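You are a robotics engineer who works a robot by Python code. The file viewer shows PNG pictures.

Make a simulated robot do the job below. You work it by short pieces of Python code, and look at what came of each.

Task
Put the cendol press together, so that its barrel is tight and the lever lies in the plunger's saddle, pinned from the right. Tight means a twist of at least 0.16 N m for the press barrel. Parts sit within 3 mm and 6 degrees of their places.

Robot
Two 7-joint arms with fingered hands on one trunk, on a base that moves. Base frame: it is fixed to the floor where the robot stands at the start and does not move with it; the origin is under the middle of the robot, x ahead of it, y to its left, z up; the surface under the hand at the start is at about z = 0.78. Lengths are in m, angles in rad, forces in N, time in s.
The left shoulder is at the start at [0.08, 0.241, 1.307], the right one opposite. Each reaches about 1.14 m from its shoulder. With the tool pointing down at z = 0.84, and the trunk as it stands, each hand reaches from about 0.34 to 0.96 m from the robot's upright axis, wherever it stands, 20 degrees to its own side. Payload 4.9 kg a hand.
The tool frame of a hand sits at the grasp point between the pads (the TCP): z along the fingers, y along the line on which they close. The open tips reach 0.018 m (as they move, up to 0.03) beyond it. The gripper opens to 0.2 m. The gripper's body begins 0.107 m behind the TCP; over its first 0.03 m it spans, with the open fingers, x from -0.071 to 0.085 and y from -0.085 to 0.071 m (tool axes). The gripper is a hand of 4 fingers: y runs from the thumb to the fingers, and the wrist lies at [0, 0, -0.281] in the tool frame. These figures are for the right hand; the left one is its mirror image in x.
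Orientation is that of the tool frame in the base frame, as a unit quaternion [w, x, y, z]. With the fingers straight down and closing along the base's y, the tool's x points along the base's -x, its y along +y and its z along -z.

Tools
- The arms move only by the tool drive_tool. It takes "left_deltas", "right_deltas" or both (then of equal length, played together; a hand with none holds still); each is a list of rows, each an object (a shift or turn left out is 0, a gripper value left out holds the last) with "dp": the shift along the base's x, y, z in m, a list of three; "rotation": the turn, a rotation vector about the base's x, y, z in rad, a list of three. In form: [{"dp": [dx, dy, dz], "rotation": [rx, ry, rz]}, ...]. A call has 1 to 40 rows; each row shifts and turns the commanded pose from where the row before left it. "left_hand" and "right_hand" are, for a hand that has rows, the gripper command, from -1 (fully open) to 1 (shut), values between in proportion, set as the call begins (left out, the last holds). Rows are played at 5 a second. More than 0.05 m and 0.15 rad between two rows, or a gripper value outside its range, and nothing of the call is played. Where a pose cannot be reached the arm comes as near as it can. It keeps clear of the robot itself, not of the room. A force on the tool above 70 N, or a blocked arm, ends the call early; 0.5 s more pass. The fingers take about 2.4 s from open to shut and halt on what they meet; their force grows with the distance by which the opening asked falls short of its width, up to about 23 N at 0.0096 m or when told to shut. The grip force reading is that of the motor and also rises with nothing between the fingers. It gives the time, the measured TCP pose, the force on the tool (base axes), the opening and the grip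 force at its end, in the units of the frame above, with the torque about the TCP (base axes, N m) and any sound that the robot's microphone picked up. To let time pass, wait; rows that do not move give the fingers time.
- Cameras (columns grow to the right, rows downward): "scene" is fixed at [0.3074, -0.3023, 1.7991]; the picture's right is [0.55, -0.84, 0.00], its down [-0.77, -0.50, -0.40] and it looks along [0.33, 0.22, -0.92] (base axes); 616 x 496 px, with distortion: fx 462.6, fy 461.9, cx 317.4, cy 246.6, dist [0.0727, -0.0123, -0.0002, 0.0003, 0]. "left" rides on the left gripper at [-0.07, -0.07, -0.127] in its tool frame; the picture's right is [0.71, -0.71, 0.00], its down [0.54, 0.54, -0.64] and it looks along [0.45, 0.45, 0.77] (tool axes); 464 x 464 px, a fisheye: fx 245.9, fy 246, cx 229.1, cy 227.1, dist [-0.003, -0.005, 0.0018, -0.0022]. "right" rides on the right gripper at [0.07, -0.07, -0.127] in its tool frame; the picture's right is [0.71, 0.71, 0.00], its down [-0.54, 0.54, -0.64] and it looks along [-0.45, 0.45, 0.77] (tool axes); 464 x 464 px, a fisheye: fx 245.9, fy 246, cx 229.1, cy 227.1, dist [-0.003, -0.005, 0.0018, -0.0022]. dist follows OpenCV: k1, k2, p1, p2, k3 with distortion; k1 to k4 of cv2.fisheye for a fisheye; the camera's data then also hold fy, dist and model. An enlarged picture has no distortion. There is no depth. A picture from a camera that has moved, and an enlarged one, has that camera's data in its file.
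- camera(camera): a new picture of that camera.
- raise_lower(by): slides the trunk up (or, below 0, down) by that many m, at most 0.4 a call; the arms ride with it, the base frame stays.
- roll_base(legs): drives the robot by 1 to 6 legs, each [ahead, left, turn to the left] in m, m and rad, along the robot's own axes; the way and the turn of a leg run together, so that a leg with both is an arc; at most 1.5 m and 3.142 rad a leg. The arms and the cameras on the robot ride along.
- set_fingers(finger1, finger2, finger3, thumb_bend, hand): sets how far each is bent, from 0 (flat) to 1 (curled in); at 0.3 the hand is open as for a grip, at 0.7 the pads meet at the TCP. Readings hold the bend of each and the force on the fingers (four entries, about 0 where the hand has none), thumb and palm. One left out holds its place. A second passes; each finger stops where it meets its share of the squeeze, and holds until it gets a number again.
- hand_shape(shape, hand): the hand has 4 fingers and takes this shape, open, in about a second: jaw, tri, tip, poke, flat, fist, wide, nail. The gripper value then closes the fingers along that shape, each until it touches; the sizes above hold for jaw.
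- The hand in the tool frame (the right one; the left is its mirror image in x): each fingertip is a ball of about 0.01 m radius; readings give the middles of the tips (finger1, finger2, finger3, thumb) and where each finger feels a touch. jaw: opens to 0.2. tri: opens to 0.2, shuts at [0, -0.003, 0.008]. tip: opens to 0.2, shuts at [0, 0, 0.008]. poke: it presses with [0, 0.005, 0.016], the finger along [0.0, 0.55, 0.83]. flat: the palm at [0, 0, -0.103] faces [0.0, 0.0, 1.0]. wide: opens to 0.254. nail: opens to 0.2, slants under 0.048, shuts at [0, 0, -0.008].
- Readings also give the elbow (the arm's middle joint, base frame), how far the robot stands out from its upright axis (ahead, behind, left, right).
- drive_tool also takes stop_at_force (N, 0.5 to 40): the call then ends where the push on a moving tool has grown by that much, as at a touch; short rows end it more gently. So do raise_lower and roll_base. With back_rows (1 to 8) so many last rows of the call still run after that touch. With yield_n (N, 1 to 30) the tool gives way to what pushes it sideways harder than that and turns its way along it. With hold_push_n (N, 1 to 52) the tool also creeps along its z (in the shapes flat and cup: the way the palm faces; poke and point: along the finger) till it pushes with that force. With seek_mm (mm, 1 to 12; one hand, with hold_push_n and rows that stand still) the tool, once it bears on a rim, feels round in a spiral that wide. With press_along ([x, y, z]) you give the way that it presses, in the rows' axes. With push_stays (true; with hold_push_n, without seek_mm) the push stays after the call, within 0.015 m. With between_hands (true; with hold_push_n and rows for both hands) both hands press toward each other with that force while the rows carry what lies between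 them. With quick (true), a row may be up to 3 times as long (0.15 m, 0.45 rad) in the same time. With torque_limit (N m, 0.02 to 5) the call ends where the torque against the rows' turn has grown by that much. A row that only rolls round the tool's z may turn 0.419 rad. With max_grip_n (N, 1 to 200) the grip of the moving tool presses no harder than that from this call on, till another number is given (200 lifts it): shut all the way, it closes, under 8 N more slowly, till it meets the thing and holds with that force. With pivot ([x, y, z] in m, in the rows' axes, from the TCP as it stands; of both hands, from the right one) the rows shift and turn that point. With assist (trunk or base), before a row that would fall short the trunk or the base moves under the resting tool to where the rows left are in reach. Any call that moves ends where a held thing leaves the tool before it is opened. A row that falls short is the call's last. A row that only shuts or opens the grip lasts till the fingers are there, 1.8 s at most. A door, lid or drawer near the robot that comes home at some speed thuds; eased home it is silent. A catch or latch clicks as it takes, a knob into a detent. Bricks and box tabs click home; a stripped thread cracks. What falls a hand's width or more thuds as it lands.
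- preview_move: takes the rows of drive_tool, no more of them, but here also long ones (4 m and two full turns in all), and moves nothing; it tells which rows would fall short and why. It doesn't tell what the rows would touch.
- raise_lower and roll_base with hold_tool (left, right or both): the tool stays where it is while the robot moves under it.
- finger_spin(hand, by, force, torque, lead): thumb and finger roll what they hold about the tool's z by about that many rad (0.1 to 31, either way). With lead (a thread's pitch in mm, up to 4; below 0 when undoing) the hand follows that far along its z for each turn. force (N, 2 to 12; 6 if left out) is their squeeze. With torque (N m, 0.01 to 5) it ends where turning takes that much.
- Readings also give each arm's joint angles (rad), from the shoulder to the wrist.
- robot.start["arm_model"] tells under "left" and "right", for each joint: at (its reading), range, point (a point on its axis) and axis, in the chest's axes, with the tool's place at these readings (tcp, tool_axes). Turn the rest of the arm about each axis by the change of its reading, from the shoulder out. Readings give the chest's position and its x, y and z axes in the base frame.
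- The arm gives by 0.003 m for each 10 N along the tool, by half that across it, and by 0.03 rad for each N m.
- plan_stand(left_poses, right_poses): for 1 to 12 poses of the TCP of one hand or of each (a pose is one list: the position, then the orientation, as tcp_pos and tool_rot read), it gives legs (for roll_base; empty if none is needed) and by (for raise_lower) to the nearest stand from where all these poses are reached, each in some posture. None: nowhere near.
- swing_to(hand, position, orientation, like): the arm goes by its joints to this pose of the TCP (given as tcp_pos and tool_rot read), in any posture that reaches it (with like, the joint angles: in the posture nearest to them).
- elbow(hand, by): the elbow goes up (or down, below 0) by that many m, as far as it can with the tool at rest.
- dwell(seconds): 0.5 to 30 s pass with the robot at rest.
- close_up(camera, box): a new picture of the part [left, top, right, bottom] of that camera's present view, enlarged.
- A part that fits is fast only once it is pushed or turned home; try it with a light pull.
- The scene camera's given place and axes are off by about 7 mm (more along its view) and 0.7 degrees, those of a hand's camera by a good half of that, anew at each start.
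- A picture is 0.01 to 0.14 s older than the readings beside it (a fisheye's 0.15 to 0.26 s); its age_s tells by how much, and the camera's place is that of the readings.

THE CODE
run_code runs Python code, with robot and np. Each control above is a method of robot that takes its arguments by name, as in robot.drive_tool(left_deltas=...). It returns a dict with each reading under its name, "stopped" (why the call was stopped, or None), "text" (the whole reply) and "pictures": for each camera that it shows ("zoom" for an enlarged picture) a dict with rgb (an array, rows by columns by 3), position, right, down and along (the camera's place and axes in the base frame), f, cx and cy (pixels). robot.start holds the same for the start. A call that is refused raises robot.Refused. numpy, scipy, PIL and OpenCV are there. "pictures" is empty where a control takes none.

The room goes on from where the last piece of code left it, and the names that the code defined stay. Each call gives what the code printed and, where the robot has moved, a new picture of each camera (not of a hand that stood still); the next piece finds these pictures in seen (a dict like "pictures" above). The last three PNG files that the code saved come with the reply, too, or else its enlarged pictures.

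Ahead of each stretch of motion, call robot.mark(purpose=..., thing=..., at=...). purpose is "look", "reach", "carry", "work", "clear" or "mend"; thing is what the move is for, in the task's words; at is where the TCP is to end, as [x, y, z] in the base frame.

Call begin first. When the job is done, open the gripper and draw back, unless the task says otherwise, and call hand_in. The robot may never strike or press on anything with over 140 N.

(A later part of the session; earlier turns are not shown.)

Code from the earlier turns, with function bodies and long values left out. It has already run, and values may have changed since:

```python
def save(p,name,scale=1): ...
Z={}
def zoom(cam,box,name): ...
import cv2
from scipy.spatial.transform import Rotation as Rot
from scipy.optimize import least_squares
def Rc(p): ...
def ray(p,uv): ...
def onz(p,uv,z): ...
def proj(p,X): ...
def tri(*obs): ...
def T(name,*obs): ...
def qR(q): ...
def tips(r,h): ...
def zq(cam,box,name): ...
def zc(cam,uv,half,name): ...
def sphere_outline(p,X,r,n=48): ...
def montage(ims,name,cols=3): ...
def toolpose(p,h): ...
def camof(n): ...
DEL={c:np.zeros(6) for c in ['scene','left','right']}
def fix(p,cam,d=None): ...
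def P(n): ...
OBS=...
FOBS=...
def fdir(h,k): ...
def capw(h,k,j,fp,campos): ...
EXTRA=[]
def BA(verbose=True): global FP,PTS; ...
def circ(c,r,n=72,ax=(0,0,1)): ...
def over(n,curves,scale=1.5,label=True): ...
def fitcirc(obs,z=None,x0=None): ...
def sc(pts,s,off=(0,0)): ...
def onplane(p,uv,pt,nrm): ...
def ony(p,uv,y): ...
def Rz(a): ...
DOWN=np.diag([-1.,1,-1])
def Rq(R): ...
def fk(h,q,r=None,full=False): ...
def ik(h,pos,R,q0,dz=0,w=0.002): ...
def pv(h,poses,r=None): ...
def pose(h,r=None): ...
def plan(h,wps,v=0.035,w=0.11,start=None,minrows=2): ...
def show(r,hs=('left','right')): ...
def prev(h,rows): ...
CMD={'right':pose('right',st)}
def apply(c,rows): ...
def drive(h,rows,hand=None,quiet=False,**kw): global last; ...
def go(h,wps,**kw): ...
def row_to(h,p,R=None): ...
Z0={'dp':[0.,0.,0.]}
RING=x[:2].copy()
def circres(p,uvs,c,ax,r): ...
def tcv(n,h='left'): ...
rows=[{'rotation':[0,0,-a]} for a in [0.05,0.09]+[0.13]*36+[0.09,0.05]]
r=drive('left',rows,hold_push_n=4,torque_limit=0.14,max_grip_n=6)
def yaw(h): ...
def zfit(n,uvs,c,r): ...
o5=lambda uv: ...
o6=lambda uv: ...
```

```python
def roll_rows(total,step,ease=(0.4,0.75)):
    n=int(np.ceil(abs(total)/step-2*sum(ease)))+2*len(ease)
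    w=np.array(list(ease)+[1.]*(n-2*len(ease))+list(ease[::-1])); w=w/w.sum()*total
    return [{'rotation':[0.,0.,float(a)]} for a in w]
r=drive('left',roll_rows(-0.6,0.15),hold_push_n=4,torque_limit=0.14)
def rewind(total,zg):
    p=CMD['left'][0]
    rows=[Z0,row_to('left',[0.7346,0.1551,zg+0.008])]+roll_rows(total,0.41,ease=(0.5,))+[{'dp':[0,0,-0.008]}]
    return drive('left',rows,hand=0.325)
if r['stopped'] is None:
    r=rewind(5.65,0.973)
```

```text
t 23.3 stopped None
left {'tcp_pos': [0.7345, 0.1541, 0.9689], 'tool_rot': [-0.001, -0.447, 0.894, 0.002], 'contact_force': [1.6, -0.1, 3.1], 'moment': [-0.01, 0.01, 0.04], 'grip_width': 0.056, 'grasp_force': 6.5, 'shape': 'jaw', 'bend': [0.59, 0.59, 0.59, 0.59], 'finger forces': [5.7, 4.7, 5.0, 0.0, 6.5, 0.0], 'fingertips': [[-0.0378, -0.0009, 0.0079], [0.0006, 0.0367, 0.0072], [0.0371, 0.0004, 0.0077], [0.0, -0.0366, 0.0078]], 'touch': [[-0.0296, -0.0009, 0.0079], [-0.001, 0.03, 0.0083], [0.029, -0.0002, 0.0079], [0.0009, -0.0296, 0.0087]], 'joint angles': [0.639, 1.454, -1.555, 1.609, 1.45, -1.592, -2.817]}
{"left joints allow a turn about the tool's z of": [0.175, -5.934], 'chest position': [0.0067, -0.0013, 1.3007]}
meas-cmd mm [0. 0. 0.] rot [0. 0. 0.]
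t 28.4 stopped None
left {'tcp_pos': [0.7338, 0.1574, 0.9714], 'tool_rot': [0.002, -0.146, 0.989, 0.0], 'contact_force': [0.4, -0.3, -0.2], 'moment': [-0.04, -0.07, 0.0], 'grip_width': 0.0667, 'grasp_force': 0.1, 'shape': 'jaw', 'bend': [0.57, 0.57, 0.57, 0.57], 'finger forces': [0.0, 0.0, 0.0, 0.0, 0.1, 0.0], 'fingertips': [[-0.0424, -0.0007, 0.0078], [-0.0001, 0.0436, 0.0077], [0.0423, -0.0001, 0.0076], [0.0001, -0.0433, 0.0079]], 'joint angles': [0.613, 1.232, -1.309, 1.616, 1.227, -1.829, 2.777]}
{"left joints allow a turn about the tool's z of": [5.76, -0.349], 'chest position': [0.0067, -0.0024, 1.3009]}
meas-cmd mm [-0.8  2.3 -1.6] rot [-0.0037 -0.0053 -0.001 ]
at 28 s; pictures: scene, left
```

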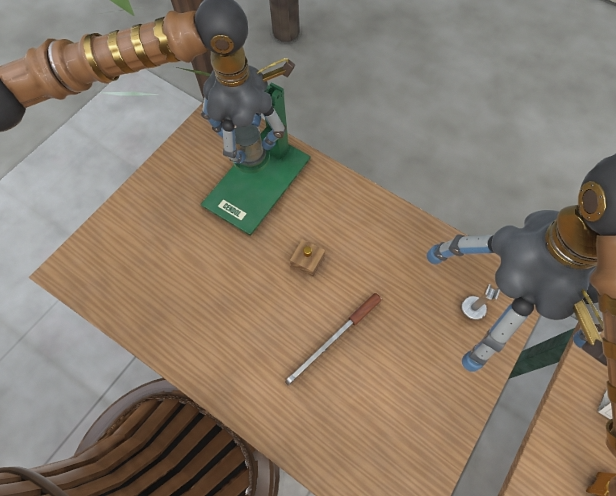

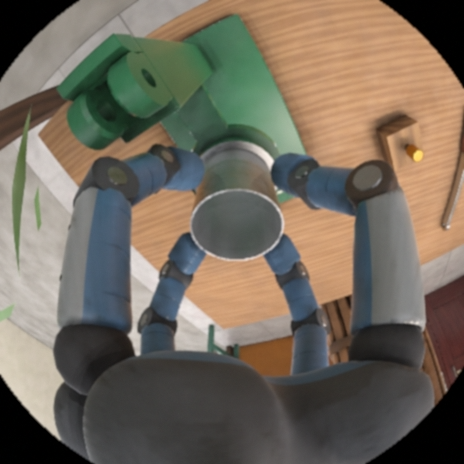

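```python
r=drive('left',[Z0,Z0],hand=1.0,max_grip_n=6)
pm=pose('left')[0]
if r['left_grasp_force']>4 and np.linalg.norm(pm[:2]-[0.7345,0.1548])<0.002:
    r=drive('left',roll_rows(-5.55,0.148,ease=(0.55,)),hold_push_n=4,torque_limit=0.14)
    zc('scene',(251,152),26,'s7_ring'); over('s7_ring',[],1.5).save('a.png')
```

```text
t 29.8 stopped None
left {'tcp_pos': [0.7351, 0.1561, 0.9718], 'tool_rot': [0.001, -0.145, 0.989, -0.002], 'contact_force': [0.3, -0.9, -0.1], 'mean force': [0.27, -0.7, 0.27], 'moment': [-0.03, -0.01, 0.01], 'grip_width': 0.0555, 'grasp_force': 5.6, 'shape': 'jaw', 'bend': [0.59, 0.59, 0.59, 0.59], 'finger forces': [4.8, 4.6, 4.7, 0.0, 5.6, 0.0], 'fingertips': [[-0.0369, -0.0004, 0.0089], [0.0003, 0.0372, 0.0082], [0.0388, 0.0005, 0.0078], [-0.0002, -0.037, 0.0078]], 'touch': [[-0.0293, 0.0002, 0.0083], [-0.0005, 0.029, 0.0087], [0.0298, -0.0017, 0.0086], [-0.0016, -0.0303, 0.0079]], 'joint angles': [0.613, 1.232, -1.307, 1.614, 1.227, -1.827, 2.773]}
{"left joints allow a turn about the tool's z of": [5.76, -0.349], 'chest position': [0.0066, -0.0024, 1.3009]}
meas-cmd mm [ 0.5  1.  -1.2] rot [-0.0079 -0.0039 -0.003 ]
t 38.0 stopped None
left {'tcp_pos': [0.7351, 0.1568, 0.9697], 'tool_rot': [-0.001, -0.488, 0.873, 0.0], 'contact_force': [-1.2, -1.0, 3.9], 'moment': [-0.07, -0.03, 0.05], 'grip_width': 0.0553, 'grasp_force': 5.8, 'shape': 'jaw', 'bend': [0.59, 0.59, 0.59, 0.59], 'finger forces': [5.1, 4.6, 6.8, 0.0, 6.5, 0.1], 'fingertips': [[-0.0352, 0.0, 0.0078], [0.0003, 0.0372, 0.0082], [0.0375, -0.0019, 0.0082], [-0.0002, -0.037, 0.0078]], 'touch': [[-0.0291, 0.0018, 0.0071], [0.001, 0.0292, 0.0079], [0.0298, -0.0007, 0.0081], [0.0004, -0.03, 0.0074]], 'joint angles': [0.641, 1.405, -1.503, 1.609, 1.405, -1.641, -2.737]}
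{"left joints allow a turn about the tool's z of": [0.175, -5.76], 'chest position': [0.0067, -0.0016, 1.3001]}
meas-cmd mm [0. 0. 0.] rot [0. 0. 0.]
at 38 s; pictures: scene, left, a.png
```

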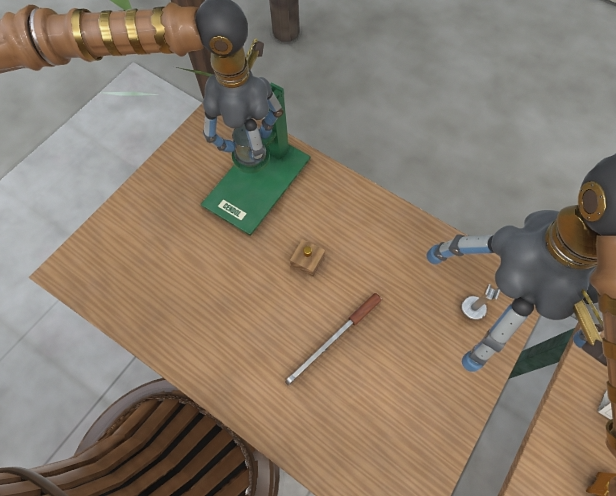

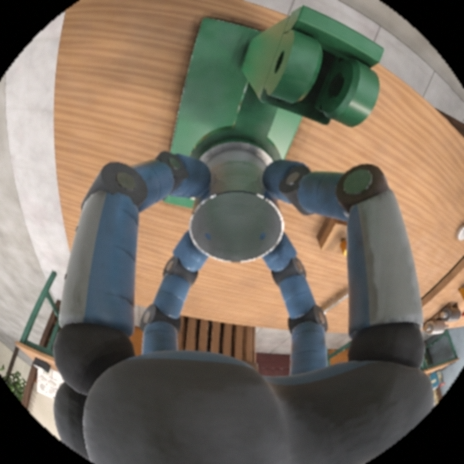

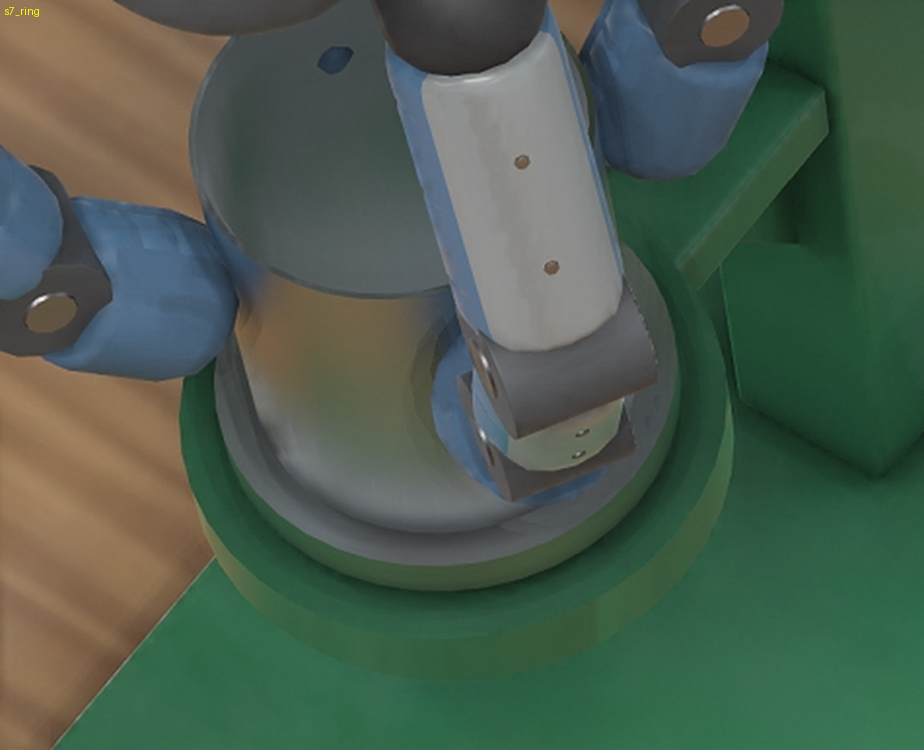

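```python
r=rewind(5.6,0.971)
r=drive('left',[Z0],hand=1.0,max_grip_n=6)
pm=pose('left')[0]
if r['left_grasp_force']>4 and np.linalg.norm(pm[:2]-[0.7345,0.1550])<0.002:
    r=drive('left',roll_rows(-5.55,0.148,ease=(0.55,)),hold_push_n=4,torque_limit=0.14)
    zc('scene',(251,152),26,'s8_ring'); over('s8_ring',[],1.5).save('a.png')
```

```text
t 43.0 stopped None
left {'tcp_pos': [0.7337, 0.1537, 0.9685], 'tool_rot': [0.001, -0.166, 0.986, 0.002], 'contact_force': [0.1, 0.4, 0.4], 'moment': [-0.01, -0.03, 0.02], 'grip_width': 0.0678, 'grasp_force': 0.1, 'shape': 'jaw', 'bend': [0.57, 0.57, 0.56, 0.56], 'finger forces': [0.0, 0.0, 0.0, 0.0, 0.0, 0.0], 'fingertips': [[-0.0427, -0.0005, 0.0079], [-0.0005, 0.0448, 0.0078], [0.0435, 0.0005, 0.0092], [0.0001, -0.0442, 0.0079]], 'joint angles': [0.564, 1.114, -1.168, 1.616, 1.086, -1.95, 2.766]}
{"left joints allow a turn about the tool's z of": [5.76, -0.175], 'chest position': [0.0051, -0.0013, 1.3008]}
meas-cmd mm [-0.9 -1.4 -2.5] rot [ 0.0039 -0.0033 -0.0027]
t 44.3 stopped None
left {'tcp_pos': [0.7345, 0.1546, 0.9696], 'tool_rot': [0.001, -0.17, 0.986, 0.003], 'contact_force': [0.8, 1.4, -0.7], 'mean force': [0.36, 0.28, 0.09], 'moment': [0.03, -0.03, -0.02], 'grip_width': 0.0578, 'grasp_force': 6.1, 'shape': 'jaw', 'bend': [0.59, 0.59, 0.59, 0.59], 'finger forces': [5.8, 5.3, 4.7, 0.0, 3.5, 0.0], 'fingertips': [[-0.0376, 0.0004, 0.008], [0.0004, 0.0391, 0.0071], [0.0375, 0.0003, 0.0066], [-0.0005, -0.037, 0.0071]], 'touch': [[-0.0308, 0.0014, 0.0082], [0.0006, 0.0312, 0.0069], [0.0293, 0.0003, 0.0064], [-0.0014, -0.0286, 0.0063]], 'joint angles': [0.564, 1.112, -1.168, 1.616, 1.084, -1.951, 2.772]}
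{"left joints allow a turn about the tool's z of": [5.76, -0.175], 'chest position': [0.0054, -0.0011, 1.3007]}
meas-cmd mm [-0.1 -0.5 -1.4] rot [ 0.0059 -0.0029  0.0052]
t 52.5 stopped None
left {'tcp_pos': [0.7344, 0.1542, 0.9668], 'tool_rot': [0.003, -0.51, 0.86, 0.001], 'contact_force': [1.0, 1.2, 3.9], 'moment': [0.03, 0.02, 0.03], 'grip_width': 0.0565, 'grasp_force': 6.0, 'shape': 'jaw', 'bend': [0.59, 0.59, 0.59, 0.59], 'finger forces': [6.1, 5.1, 5.2, 0.0, 4.3, 0.1], 'fingertips': [[-0.0383, 0.0006, 0.0085], [0.0, 0.0378, 0.0078], [0.036, 0.0008, 0.0079], [0.0008, -0.0371, 0.0077]], 'touch': [[-0.0307, 0.0014, 0.0077], [0.0007, 0.0312, 0.0065], [0.0282, -0.002, 0.0074], [-0.0009, -0.0288, 0.0077]], 'joint angles': [0.635, 1.374, -1.478, 1.614, 1.368, -1.667, -2.683]}
{"left joints allow a turn about the tool's z of": [0.175, -5.76], 'chest position': [0.0047, -0.001, 1.3008]}
meas-cmd mm [0. 0. 0.] rot [0. 0. 0.]
at 52 s; pictures: scene, a.png
```

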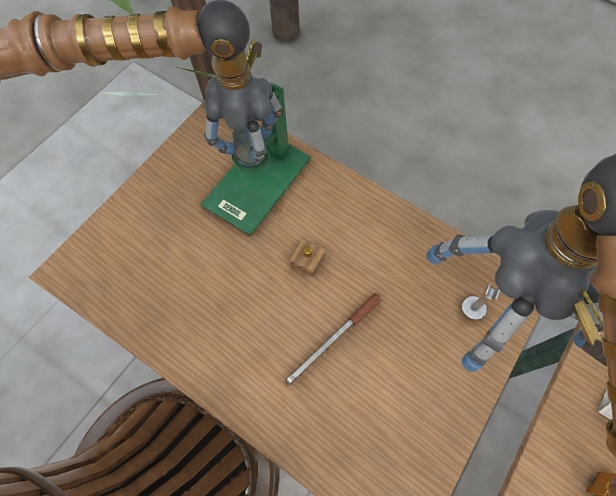

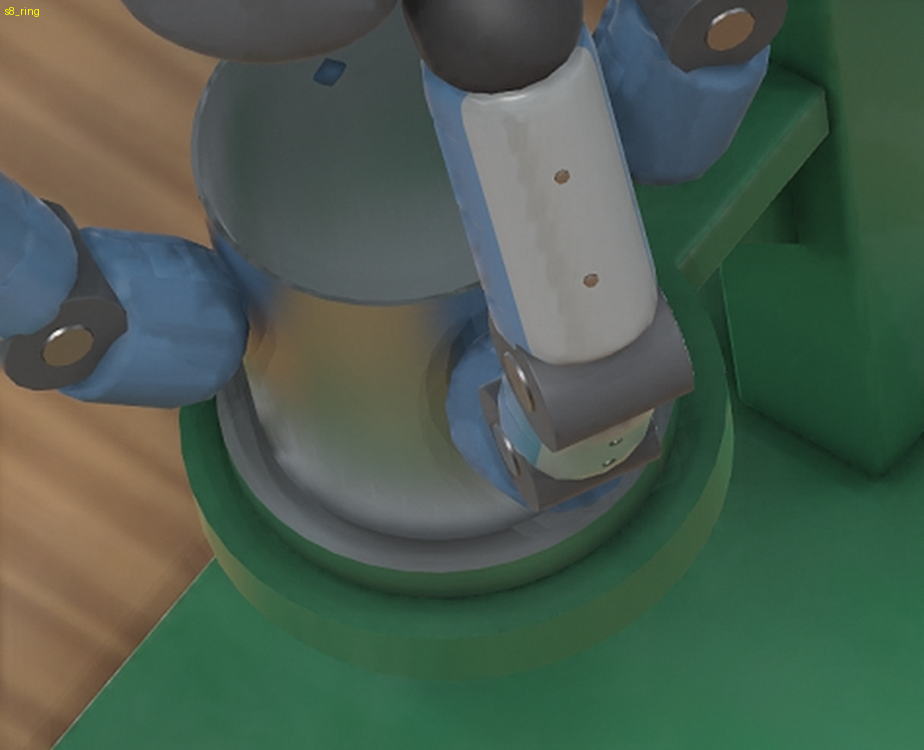

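```python
r=rewind(4.0,0.970)
r=drive('left',[Z0],hand=1.0,max_grip_n=6)
pm=pose('left')[0]; y0=yaw('left')
if r['left_grasp_force']>4 and np.linalg.norm(pm[:2]-[0.7345,0.1550])<0.002:
    rows=[{'rotation':[0,0,-a]} for a in [0.08]+[0.145]*8+[0.1]*3+[0.06]*28]
    r=drive('left',rows,hold_push_n=4,torque_limit=0.2)
    print('turned',(yaw('left')-y0)%(2*np.pi)-2*np.pi)
    zc('scene',(251,152),26,'s9_ring'); over('s9_ring',[],1.5).save('a.png')
```

```text
t 56.7 stopped None
left {'tcp_pos': [0.7346, 0.1545, 0.9672], 'tool_rot': [-0.002, 0.57, 0.822, 0.0], 'contact_force': [0.0, -1.0, -0.2], 'moment': [0.02, -0.02, -0.01], 'grip_width': 0.0683, 'grasp_force': 0.1, 'shape': 'jaw', 'bend': [0.56, 0.56, 0.57, 0.56], 'finger forces': [0.1, 0.1, 0.1, 0.1, 0.1, 0.0], 'fingertips': [[-0.0443, 0.0003, 0.0081], [0.0003, 0.0437, 0.0081], [0.0427, 0.0001, 0.0079], [-0.001, -0.0432, 0.0075]], 'joint angles': [0.59, 1.169, -1.244, 1.607, 1.161, -1.883, 1.243]}
{"left joints allow a turn about the tool's z of": [4.189, -1.745], 'chest position': [0.0054, -0.0012, 1.3013]}
meas-cmd mm [ 0.  -0.6 -2.8] rot [0.0085 0.0042 0.    ]
t 57.8 stopped None
left {'tcp_pos': [0.7344, 0.1541, 0.967], 'tool_rot': [-0.001, 0.572, 0.82, -0.001], 'contact_force': [-0.2, -0.1, 0.2], 'mean force': [-0.1, 0.17, 0.29], 'moment': [-0.02, 0.02, -0.03], 'grip_width': 0.0577, 'grasp_force': 6.7, 'shape': 'jaw', 'bend': [0.59, 0.59, 0.59, 0.58], 'finger forces': [4.7, 4.2, 5.1, 0.0, 3.8, 0.0], 'fingertips': [[-0.0363, -0.0003, 0.0081], [-0.0005, 0.0382, 0.0079], [0.0394, 0.0004, 0.0086], [0.0, -0.0367, 0.0071]], 'touch': [[-0.0291, 0.0011, 0.0082], [-0.0004, 0.0297, 0.0078], [0.0312, -0.0001, 0.0083], [0.0013, -0.0295, 0.007]], 'joint angles': [0.59, 1.169, -1.244, 1.607, 1.161, -1.881, 1.241]}
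{"left joints allow a turn about the tool's z of": [4.189, -1.745], 'chest position': [0.0063, -0.0016, 1.3011]}
meas-cmd mm [-0.2 -1.  -3. ] rot [ 0.0058  0.0037 -0.0055]
t 63.3 stopped stopped in row 22 (left hand): the torque grew by the amount asked; the commanded pose is now the measured one
left {'tcp_pos': [0.7343, 0.1545, 0.9648], 'tool_rot': [0.0, 0.997, -0.076, -0.004], 'contact_force': [-1.1, 1.0, 1.4], 'moment': [-0.01, 0.05, 0.15], 'grip_width': 0.0582, 'grasp_force': 6.4, 'shape': 'jaw', 'bend': [0.59, 0.59, 0.59, 0.58], 'finger forces': [6.0, 3.9, 4.6, 0.0, 5.6, 0.1], 'fingertips': [[-0.0369, -0.0006, 0.0083], [-0.0001, 0.0368, 0.0068], [0.0368, 0.0007, 0.0082], [-0.0009, -0.0382, 0.0081]], 'touch': [[-0.0306, 0.0005, 0.007], [0.0004, 0.0289, 0.0069], [0.0301, -0.0011, 0.0075], [-0.0016, -0.0304, 0.0082]], 'joint angles': [0.62, 1.283, -1.382, 1.604, 1.285, -1.763, -0.794]}
{"left joints allow a turn about the tool's z of": [2.094, -3.84], 'chest position': [0.0058, -0.0016, 1.3011], 'stopped in row 22 (left hand)': 'the torque grew by the amount asked; the commanded pose is now the measured one'}
meas-cmd mm [0. 0. 0.] rot [0. 0. 0.]
turned -2.0755831675723826
at 63 s; pictures: scene, left, a.png
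```

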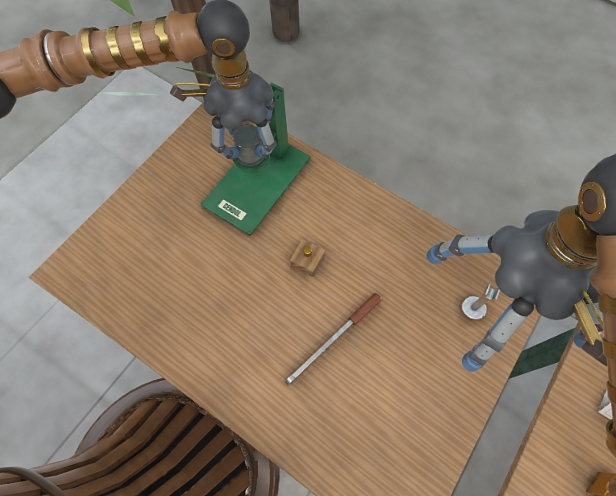

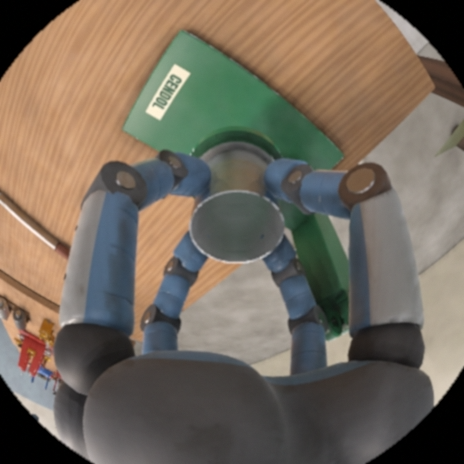

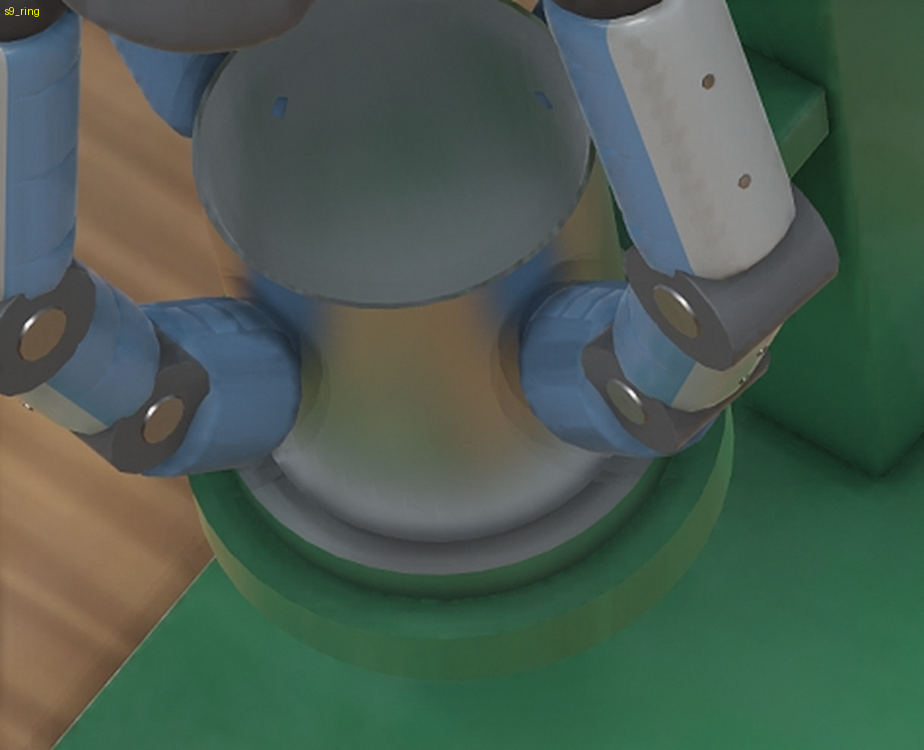

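```python
zc('scene',(270,108),25,'s9_knuckle'); zc('left',(330,315),35,'l9_knuckle')
montage([over('s9_knuckle',[],1.5),over('l9_knuckle',[],1.6)],'a.png',2)
```

```text
at 63 s; pictures: a.png
```

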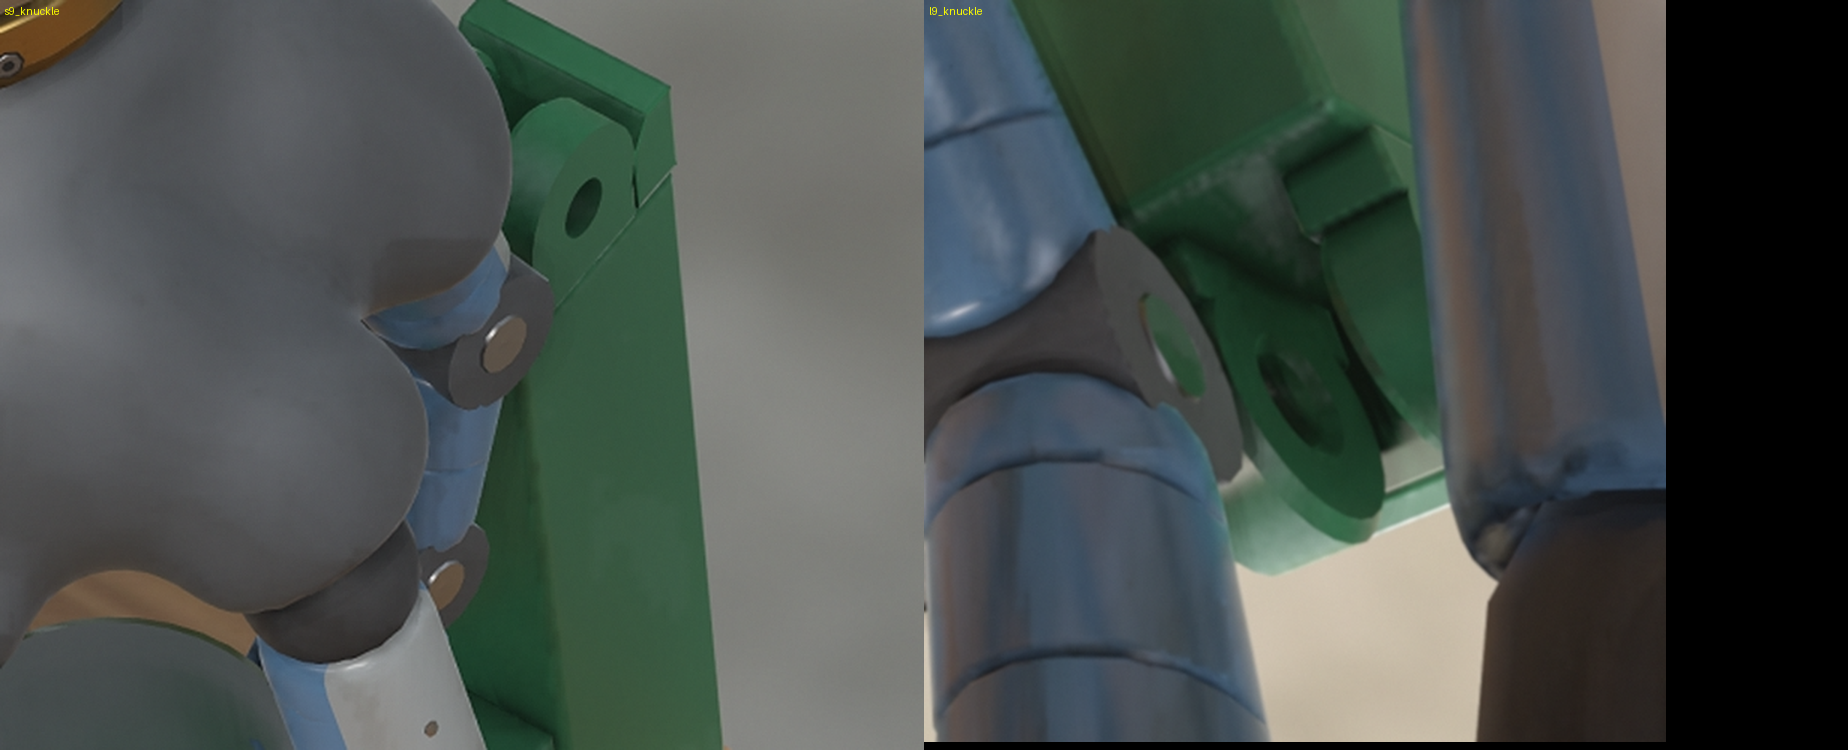

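```python
t,R=toolpose(Z['l9_knuckle'],'left'); d=fdir('left',2); s=R@np.cross([0,0,1],d)
for n,uv in [('s9_knuckle',sc([(504,344)],1.5)[0]),('l9_knuckle',sc([(1174,344)],1.6,(924,0))[0])]:
    p=P(n); ss=s*np.sign((p['position']-t)@s); X=onplane(p,uv,t+0.011*ss,ss)-0.011*ss; print(n,X,'gap',np.hypot(X[0]-0.834,X[2]-1.0075)-0.0125-0.0103)
y0=yaw('left')
r=drive('left',[{'rotation':[0,0,-0.015]}]*14+[Z0,Z0],torque_limit=0.14)
print('turned',yaw('left')-y0)
```

```text
s9_knuckle [0.8077 0.1434 1.0106] gap 0.0036944032152538345
l9_knuckle [0.8084 0.1432 1.0114] gap 0.0030722917781301554
t 69.4 stopped None
left {'tcp_pos': [0.7338, 0.1546, 0.965], 'tool_rot': [-0.002, 0.984, -0.177, -0.003], 'contact_force': [0.1, 2.7, -0.3], 'mean force': [-0.11, 2.52, 0.32], 'moment': [-0.02, -0.07, 0.28], 'grip_width': 0.0572, 'grasp_force': 6.0, 'shape': 'jaw', 'bend': [0.59, 0.59, 0.59, 0.58], 'finger forces': [5.1, 3.0, 4.3, 0.0, 5.5, 0.0], 'fingertips': [[-0.0369, -0.0006, 0.0083], [-0.0001, 0.0368, 0.0068], [0.0379, 0.0, 0.0073], [-0.0009, -0.0382, 0.0081]], 'touch': [[-0.0295, -0.001, 0.0081], [0.0004, 0.0296, 0.0072], [0.0294, -0.001, 0.0078], [0.0005, -0.0308, 0.0084]], 'joint angles': [0.621, 1.293, -1.393, 1.606, 1.293, -1.756, -0.993]}
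{"left joints allow a turn about the tool's z of": [1.92, -4.014], 'chest position': [0.0061, -0.0013, 1.3011]}
meas-cmd mm [-0.5  0.1  0.2] rot [ 0.0028 -0.0025  0.0062]
turned -0.20377459121338815
at 69 s; pictures: scene, left
```

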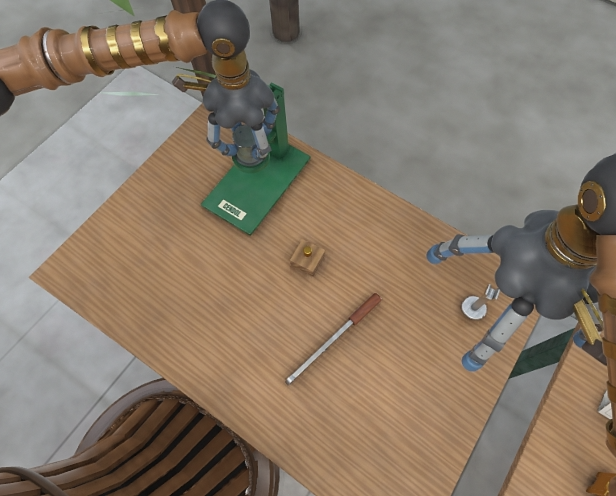

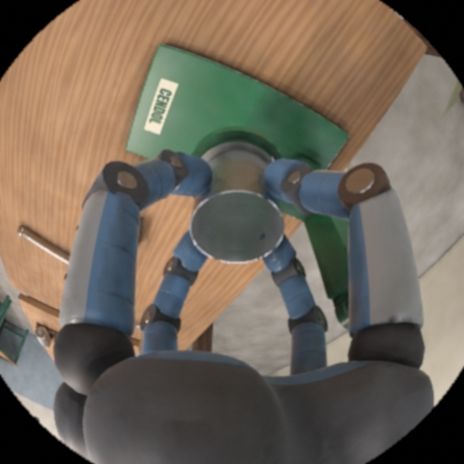

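```python
zc('scene',(232,210),25,'s10_label'); zc('left',(161,106),35,'l10_label')
a=Z['s_label']['rgb'].astype(np.float32).mean(2);b=Z['s10_label']['rgb'].astype(np.float32).mean(2)
print('label shift px',cv2.phaseCorrelate(a,b))
import re
def viewof(n):
    c=camof(n)
    if c=='scene': return None
    m=re.match(r'[lr](\d+)_',n); return c+(m.group(1) if m else '0')
VD={}
def fixv(n,D,V):
    c=camof(n); p=fix(Z[n],c,D[c]); v=viewof(n)
    if v in V:
        t,R=toolpose(Z[n],c); dR=Rot.from_rotvec(V[v][3:]).as_matrix(); q=dict(p)
        q['position']=t+V[v][:3]+dR@(p['position']-t)
        for k in('right','down','along'): q[k]=dR@p[k]
        return q
    return p
def P(n): return fixv(n,DEL,VD)
VSIG={'left4':3.,'left2':1.5}
def BA(verbose=True):
    global FP,PTS
    names=list(OBS); X0=np.array([tri(*[(P(n),uv) for n,uv in OBS[k]])[0] for k in names])
    views=sorted({viewof(n) for k in names for n,uv in OBS[k]}-{None}); nv=len(views)
    x0=np.r_[DEL['scene'],DEL['left'],DEL['right'],FP.ravel(),np.concatenate([VD.get(v,np.zeros(6)) for v in views]),X0.ravel()]
    lab=[]; o3=27+6*nv
    RAY={}
    def ang(p,n,uv,X):
        key=(n,tuple(uv))
        if key not in RAY: RAY[key]=Rc(Z[n])@ray(Z[n],uv)[1]
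        d=RAY[key]; v=np.array([p['right'],p['down'],p['along']])@(X-p['position']); v/=np.linalg.norm(v)
        a=np.array([0,d[2],-d[1]]);a/=np.linalg.norm(a);b=np.cross(d,a); return [v@a,v@b]
    def res(x):
        D={'scene':x[:6],'left':x[6:12],'right':x[12:18]}; fp=x[18:27].reshape(3,3); V=dict(zip(views,x[27:o3].reshape(-1,6))); X=x[o3:].reshape(-1,3); r=[]; lab.clear()
        cache={}
        def PP(n,useV=True):
            key=(camof(n),viewof(n),useV)
            if key not in cache: cache[key]=fixv(n,D,V if useV else {})
            return cache[key]
        for i,k in enumerate(names):
            for n,uv in OBS[k]:
                p=PP(n); sg=np.hypot(0.0004 if camof(n)=='scene' else 0.001,0.0002/np.linalg.norm(X[i]-p['position']))
                r+=list(np.array(ang(p,n,uv,X[i]))/sg); lab.append((k,n))
        for n,h,k,j,uv in FOBS:
            p=PP(n,False); W=capw(h,k,j,fp,p['position']); sg=np.hypot(0.0006,0.0004/np.linalg.norm(W-p['position']))
            r+=list(np.array(ang(p,n,uv,W))/sg); lab.append((h+str(k)+'_'+str(j),n))
        r+=list(D['scene']/np.array([.005,.005,.009,.008,.008,.008]))
        for h in ['left','right']: r+=list(D[h]/np.array([.003,.003,.004,.005,.005,.005]))
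        for v in views: r+=list(V[v]/np.array([.0004]*3+[.0015]*3)/VSIG.get(v,1))
        r+=list((fp[1,[0,2]]-fp[2,[0,2]])/0.0003)
        PT=dict(zip(names,X))
        for f in EXTRA: r+=list(np.atleast_1d(f(PT)))
        return np.array(r)
    s=least_squares(res,x0,loss='soft_l1',x_scale=0.001,max_nfev=25)
    x=s.x
    DEL['scene'],DEL['left'],DEL['right']=x[:6].copy(),x[6:12].copy(),x[12:18].copy(); FP=x[18:27].reshape(3,3); PTS=dict(zip(names,x[o3:].reshape(-1,3)))
    VD.update(dict(zip(views,x[27:o3].reshape(-1,6))))
    r=res(x); sd=np.sqrt(np.diag(np.linalg.inv(s.jac.T@s.jac)))
    if verbose:
        print('cost',s.cost,len(r),len(x)); print(DEL); print(VD); print(FP)
        for i,k in enumerate(names): print(k,PTS[k],sd[o3+3*i:o3+3+3*i]*1000)
        for i,l in enumerate(lab):
            if np.hypot(*r[2*i:2*i+2])>2: print('  big',l,r[2*i:2*i+2])
BA()
montage([over('l10_label',[np.array([PTS[k] for k in['labFL','labFR','labNR','labNL']])],1.6)],'a.png',1)
```

```text
label shift px ((0.5303782797436725, -0.006895175669228593), 0.98813687578125)
cost 25.9438857753683 251 135
{'scene': array([-0.0024,  0.0022,  0.0037, -0.0044,  0.0044, -0.0017]), 'left': array([-0.0042, -0.0041,  0.0006, -0.0047, -0.002 , -0.0115]), 'right': array([ 0.0008,  0.0019, -0.0066, -0.0004,  0.0039,  0.0027])}
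{'left0': array([ 0.0001, -0.0004, -0.0001,  0.0003,  0.0004, -0.002 ]), 'left2': array([ 0.0001, -0.0002, -0.    , -0.0003, -0.0002,  0.0003]), 'left3': array([ 0.    ,  0.0001,  0.0001,  0.0001, -0.0002,  0.0002]), 'left5': array([-0.0004,  0.0001,  0.0002, -0.0001, -0.0004, -0.0001]), 'left6': array([ 0.0004,  0.0002, -0.    , -0.0003,  0.0002,  0.0006]), 'right0': array([-0.0001, -0.    , -0.0001,  0.    ,  0.0004,  0.0001])}
[[ 0.1067  0.0102 -0.0174]
 [ 0.093   0.011  -0.0565]
 [ 0.093   0.0115 -0.0566]]
blkA [ 0.6568 -0.0354  0.8122] [0.5492 0.5586 3.3818]
blkB [ 0.6624 -0.0946  0.8121] [0.5515 0.5511 3.3738]
blkC [ 0.6029 -0.1005  0.8123] [0.5992 0.5603 3.3834]
blkD [ 0.5979 -0.0409  0.8122] [0.594  0.5616 3.3758]
blkCb [ 0.6037 -0.1004  0.7786] [0.7444 0.6209 3.4911]
pin [ 0.6302 -0.0679  0.8418] [0.5059 0.5081 3.3697]
labFL [0.6453 0.1899 0.7941] [0.6437 0.7126 3.5157]
labFR [0.6456 0.1199 0.7941] [0.6207 0.6408 3.5128]
labNR [0.6235 0.1198 0.7941] [0.6164 0.64   3.5121]
labNL [0.6233 0.1898 0.7941] [0.6359 0.7049 3.5079]
tabNL [0.2512 0.4376 0.7778] [0.9065 1.2937 3.6871]
bsRtf [0.8542 0.1386 1.0134] [0.5544 0.456  3.4028]
bsLtf [0.8543 0.1695 1.0135] [0.5354 0.4743 3.4032]
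holeR [0.8338 0.1392 1.0083] [0.5753 0.6017 3.5153]
plLn [ 0.7215 -0.432   0.9083] [1.4811 0.5953 4.4162]
plLf [ 0.7455 -0.4289  0.9079] [1.5859 0.6053 4.4054]
plRn [ 0.7237 -0.4542  0.9096] [1.631  0.5856 4.635 ]
plD [ 0.7359 -0.442   0.7877] [1.8413 0.7202 5.318 ]
jL [ 0.393  -0.1869  0.7987] [0.5905 0.5089 3.5571]
jR [ 0.3909 -0.1959  0.7985] [0.5962 0.5137 3.5589]
bh1 [ 0.4418 -0.0686  0.7817] [0.6423 1.1943 4.763 ]
bh2 [ 0.4318 -0.0643  0.7807] [0.6075 1.1345 4.5669]
bh3 [ 0.4214 -0.0667  0.7814] [0.5876 1.0749 4.4598]
bsRb [0.8551 0.1394 0.9962] [1.0379 0.9626 3.9669]
  big ('blkA', 'r_pin') [0.6664 1.9041]
  big ('blkC', 'l_pin') [-0.7875  2.1273]
  big ('bsRtf', 'l6_clevis') [-0.7879 -2.0487]
at 69 s; pictures: a.png
```

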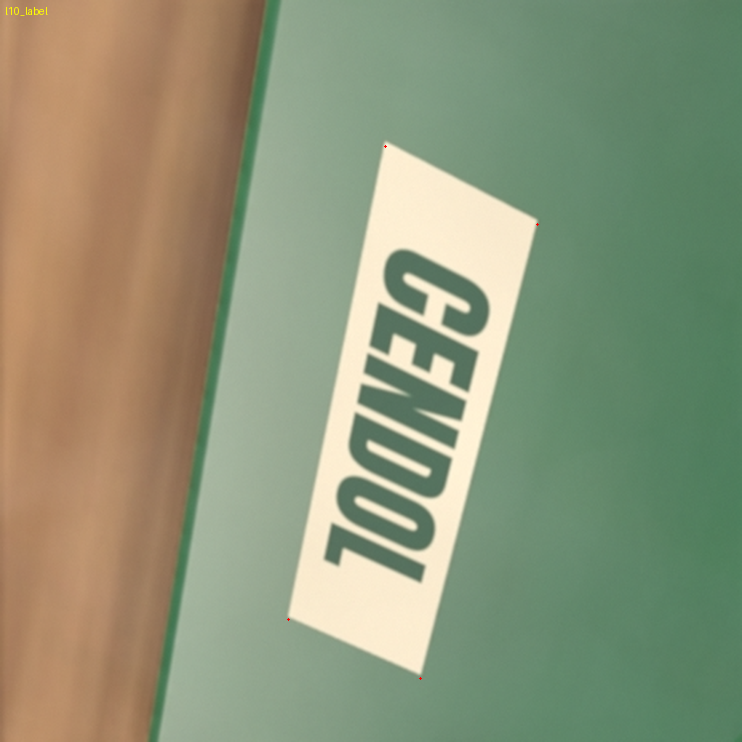

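```python
t,R=toolpose(Z['l4_barrel'],'left')
for uv,k in [((1208,690),1),((1568,693),2)]:
    d=R@fdir('left',k); X=onplane(P('l4_barrel'),sc([uv],2,(928,0))[0],t+0.0285*d,d); print(R.T@(X-t))
zt=0.7986
J=(PTS['jL']+PTS['jR'])/2
H=(onz(P('s_lever'),(388,158),zt)+onz(P('s_lever'),(402,173),zt))/2
LD=(H-J);LD[2]=0;Ll=np.linalg.norm(LD);LD/=Ll;LYAW=np.arctan2(LD[1],LD[0])
EYE=J-LD*0.009;EYE[2]=0.7905
print(J,H,Ll,np.degrees(LYAW),EYE)
G=EYE+0.150*LD; print('grip',G)
psi_pick=LYAW+np.pi/4-2*np.pi; psi_now=yaw('left')-2*np.pi; print(psi_pick,psi_now)
p0=CMD['left'][0]
rv=psi_pick-psi_now
wps=[([0.7343,0.1546,1.005],None),([0.70,0.12,1.025],[0,0,rv*0.1]),([0.55,-0.17,0.95],[0,0,rv*0.8]),([G[0],G[1],0.85],Rz(psi_pick)@DOWN)]
rows=go('left',wps); print(len(rows),prev('left',rows))
print(ik('left',np.array([G[0],G[1],0.8]),Rz(psi_pick)@DOWN,np.array([0.2,1.2,-1.6,1.8,1.2,-1.6,-2.4])))
```

```text
[0.0004 0.0285 0.0093]
[0.0285 0.0004 0.0095]
[ 0.3919 -0.1914  0.7986] [ 0.5567 -0.2317  0.7986] 0.16958736945903194 -13.745893620340123 [ 0.3832 -0.1893  0.7905]
grip [ 0.5289 -0.2249  0.7905]
-5.737698246085957 -3.497532767606817
25 every row is in reach
(array([-0.0339,  1.1724, -1.6219,  1.5102,  1.1749, -1.5004, -2.5984]), np.float64(1.0216537624998641e-05))
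at 69 s; pictures: scene
```

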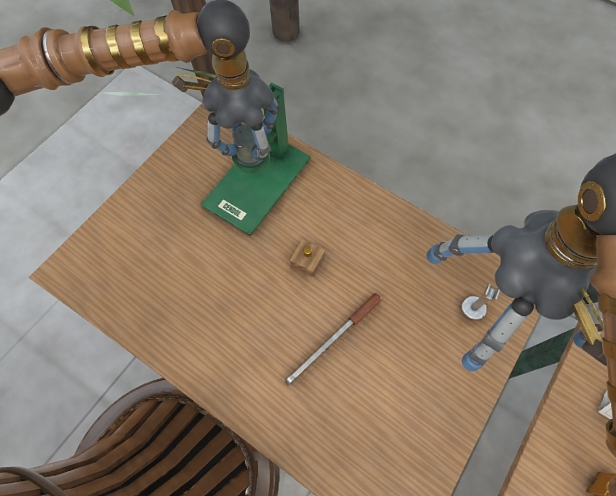

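```python
G=EYE+0.147*LD
robot.mark(purpose='clear',thing='press barrel',at=[0.7343,0.1546,1.005])
rows=[Z0]+go('left',[([0.7343,0.1546,1.005],None)],v=0.02,minrows=3)
r=drive('left',rows,hand=0.325,quiet=True); print(r['stopped'],r['left_contact_force'])
if r['stopped'] is None:
    robot.mark(purpose='reach',thing='lever',at=[float(G[0]),float(G[1]),0.8])
    wps=[([0.70,0.12,1.02],[0,0,rv*0.1]),([0.55,-0.17,0.95],[0,0,rv*0.8]),([G[0],G[1],0.845],Rz(psi_pick)@DOWN)]
    r=drive('left',go('left',wps,w=0.13)+[Z0,Z0])
```

```text
None [0.5, -0.2, 0.0]
t 76.6 stopped None
left {'tcp_pos': [0.5265, -0.2248, 0.8467], 'tool_rot': [-0.001, -0.269, 0.963, 0.0], 'contact_force': [0.8, 0.4, -1.1], 'mean force': [0.13, -0.23, -0.35], 'moment': [0.01, 0.01, 0.01], 'grip_width': 0.0667, 'grasp_force': 0.2, 'shape': 'jaw', 'bend': [0.56, 0.57, 0.57, 0.56], 'finger forces': [0.0, 0.1, 0.1, 0.1, 0.1, 0.0], 'fingertips': [[-0.0428, 0.0002, 0.0092], [-0.0003, 0.0428, 0.0081], [0.0429, -0.0003, 0.0079], [0.0002, -0.0438, 0.0082]], 'joint angles': [-0.023, 1.295, -1.662, 1.588, 1.292, -1.487, -2.534]}
{"left joints allow a turn about the tool's z of": [0.349, -5.934], 'chest position': [0.0063, -0.0035, 1.3009]}
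meas-cmd mm [ 0.503  -0.5894  1.7   ] rot [-0.0005  0.0019 -0.0007]
at 77 s; pictures: scene, left
```

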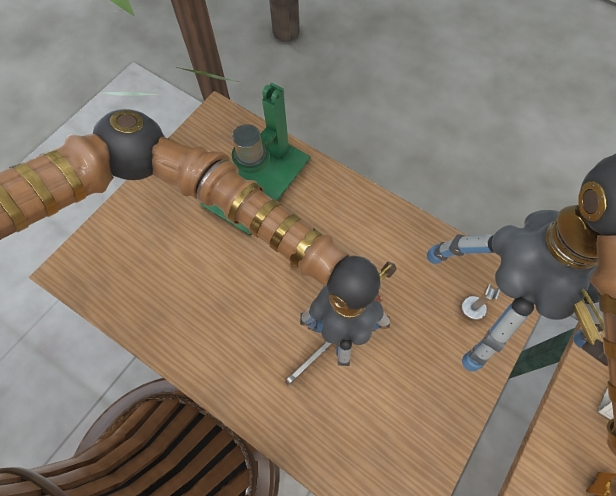

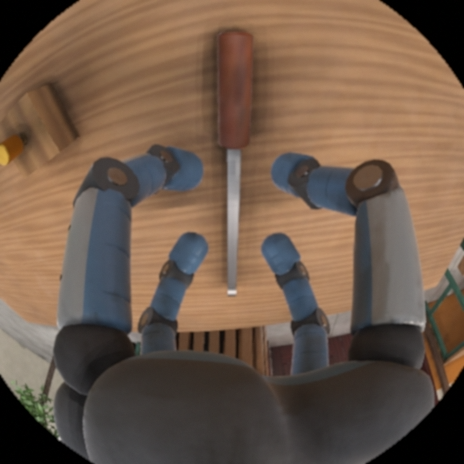

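```python
zc('left',(233,160),30,'l11_h'); zc('left',(233,282),20,'l11_e'); zc('scene',(250,148),28,'s11_barrel')
LN=np.cross([0,0,1],LD)
def line(a,b,n=30): return np.linspace(np.array(a,float),np.array(b,float),n)
cv=[line(J+0.0046*LN,H+0.0046*LN,60),line(J-0.0046*LN,H-0.0046*LN,60),line(J-0.005*LN,J+0.005*LN,6),line(H-0.005*LN,H+0.005*LN,6)]
print(toolpose(Z['l11_h'],'left')[0])
montage([over('l11_h',cv,1.4),over('l11_e',cv,1.4),over('s11_barrel',[circ([0.7342,0.155,0.9715],0.03)],1.3)],'a.png',3)
```

```text
[ 0.5255 -0.2253  0.8453]
at 77 s; pictures: none, as the robot has not moved
```

View /workdir/runs/start0/a.png

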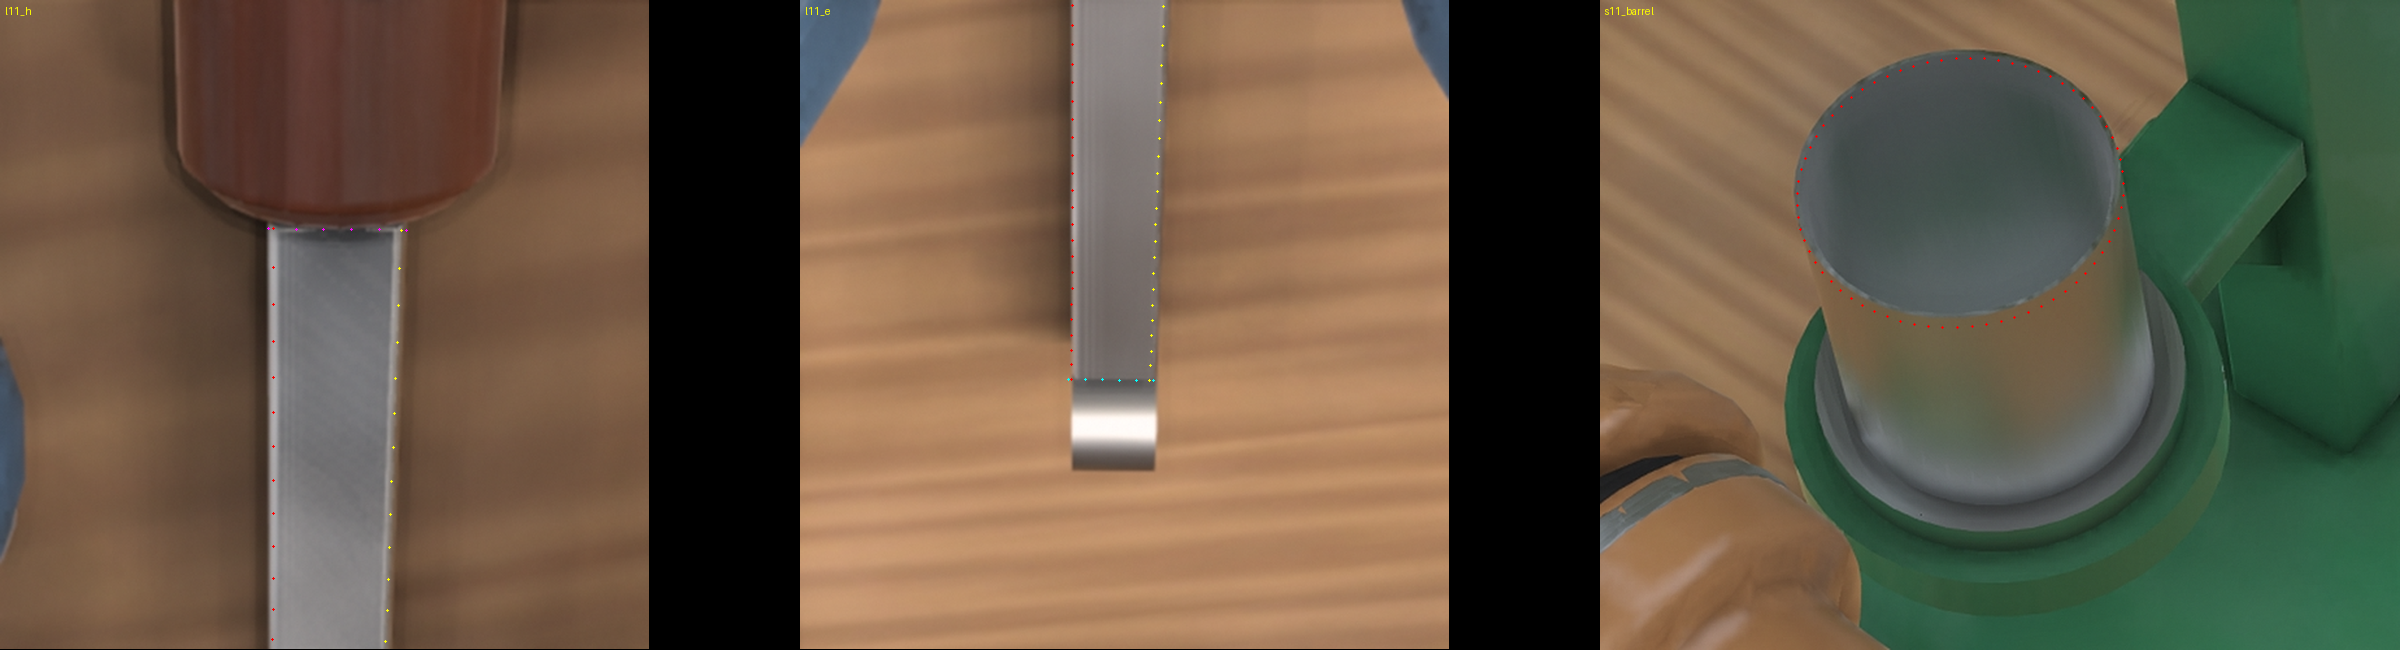

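```python
r=drive('left',go('left',[([G[0],G[1],0.7995],None)],v=0.018)+[Z0],hand=0.45,max_grip_n=200)
if r['stopped'] is None and abs(r['left_contact_force'][2])<3:
    r=drive('left',[Z0]*4,hand=1.0)
```

```text
t 78.3 stopped None
left {'tcp_pos': [0.5263, -0.2228, 0.801], 'tool_rot': [-0.001, -0.27, 0.963, 0.0], 'contact_force': [0.7, 0.5, -0.5], 'moment': [-0.02, -0.02, 0.0], 'grip_width': 0.0552, 'grasp_force': 0.1, 'shape': 'jaw', 'bend': [0.59, 0.59, 0.59, 0.59], 'finger forces': [0.0, 0.1, 0.1, 0.0, 0.0, 0.0], 'fingertips': [[-0.0368, 0.0001, 0.0078], [-0.0004, 0.0369, 0.0084], [0.0363, 0.0006, 0.0085], [-0.0008, -0.0364, 0.008]], 'joint angles': [-0.028, 1.237, -1.705, 1.538, 1.237, -1.429, -2.557]}
{"left joints allow a turn about the tool's z of": [0.349, -6.109], 'chest position': [0.0064, -0.0024, 1.3048]}
meas-cmd mm [0.303  1.4106 1.5   ] rot [-0.0005  0.0019  0.0012]
t 80.6 stopped None
left {'tcp_pos': [0.525, -0.2231, 0.7994], 'tool_rot': [-0.001, -0.269, 0.963, 0.0], 'contact_force': [0.1, 0.1, 0.3], 'mean force': [0.02, 0.32, 0.63], 'moment': [-0.03, -0.06, -0.02], 'grip_width': 0.0171, 'grasp_force': 23.5, 'shape': 'jaw', 'bend': [0.69, 0.69, 0.7, 0.66], 'finger forces': [20.7, 21.0, 17.5, 0.0, 18.1, 0.0], 'fingertips': [[-0.0151, 0.0028, 0.0059], [-0.0022, 0.0136, 0.0074], [0.0124, -0.0047, 0.0061], [-0.0004, -0.016, 0.0057]], 'touch': [[-0.0094, 0.0008, 0.0057], [0.0001, 0.0076, 0.0068], [0.008, -0.0002, 0.0065], [-0.0039, -0.0108, 0.0056]], 'joint angles': [-0.028, 1.236, -1.707, 1.538, 1.236, -1.429, -2.559]}
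{"left joints allow a turn about the tool's z of": [0.349, -6.109], 'chest position': [0.0065, -0.0024, 1.3048]}
meas-cmd mm [-0.997   1.1106 -0.1   ] rot [-0.0005  0.0019 -0.0007]
at 81 s; pictures: scene, left
```

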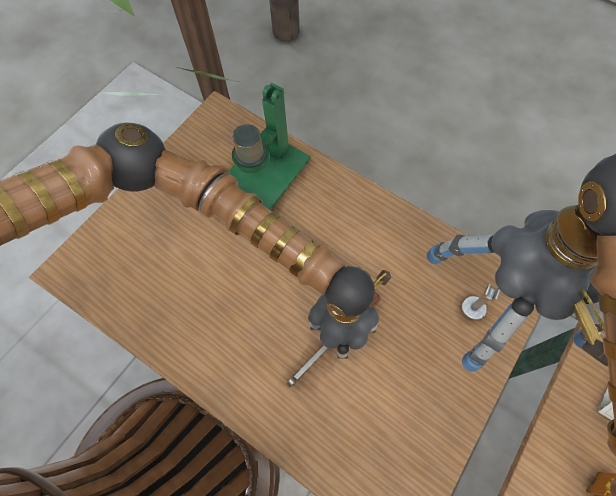

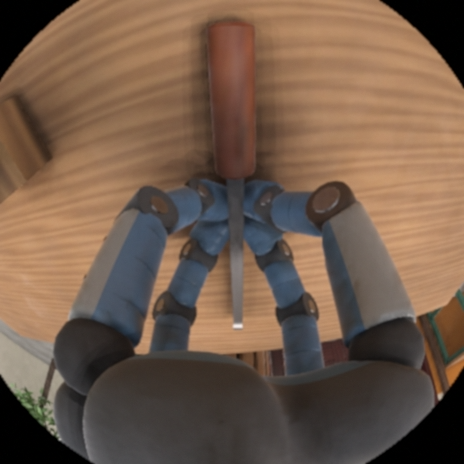

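```python
psi_place=-0.75*np.pi
rv=psi_place-psi_pick
WAIT=np.array([0.47,0.19,1.05])
wps=[([G[0],G[1],0.85],None),([0.515,-0.13,0.95],[0,0,rv*0.3]),([0.485,0.08,1.035],[0,0,rv*0.5]),(WAIT,[0,0,rv*0.2])]
rows=go('left',wps,w=0.13,v=0.03); print(len(rows),prev('left',rows))
print(ik('left',WAIT,Rz(psi_place)@DOWN,np.array([0.7,1.4,-1.4,2.1,1.4,-1.7,0.4])))
```

```text
30 every row is in reach
(array([ 0.9662,  1.4019, -1.4133,  2.3908,  1.5692, -1.7996,  0.6256]), np.float64(7.265633498699589e-06))
at 81 s; pictures: scene
```

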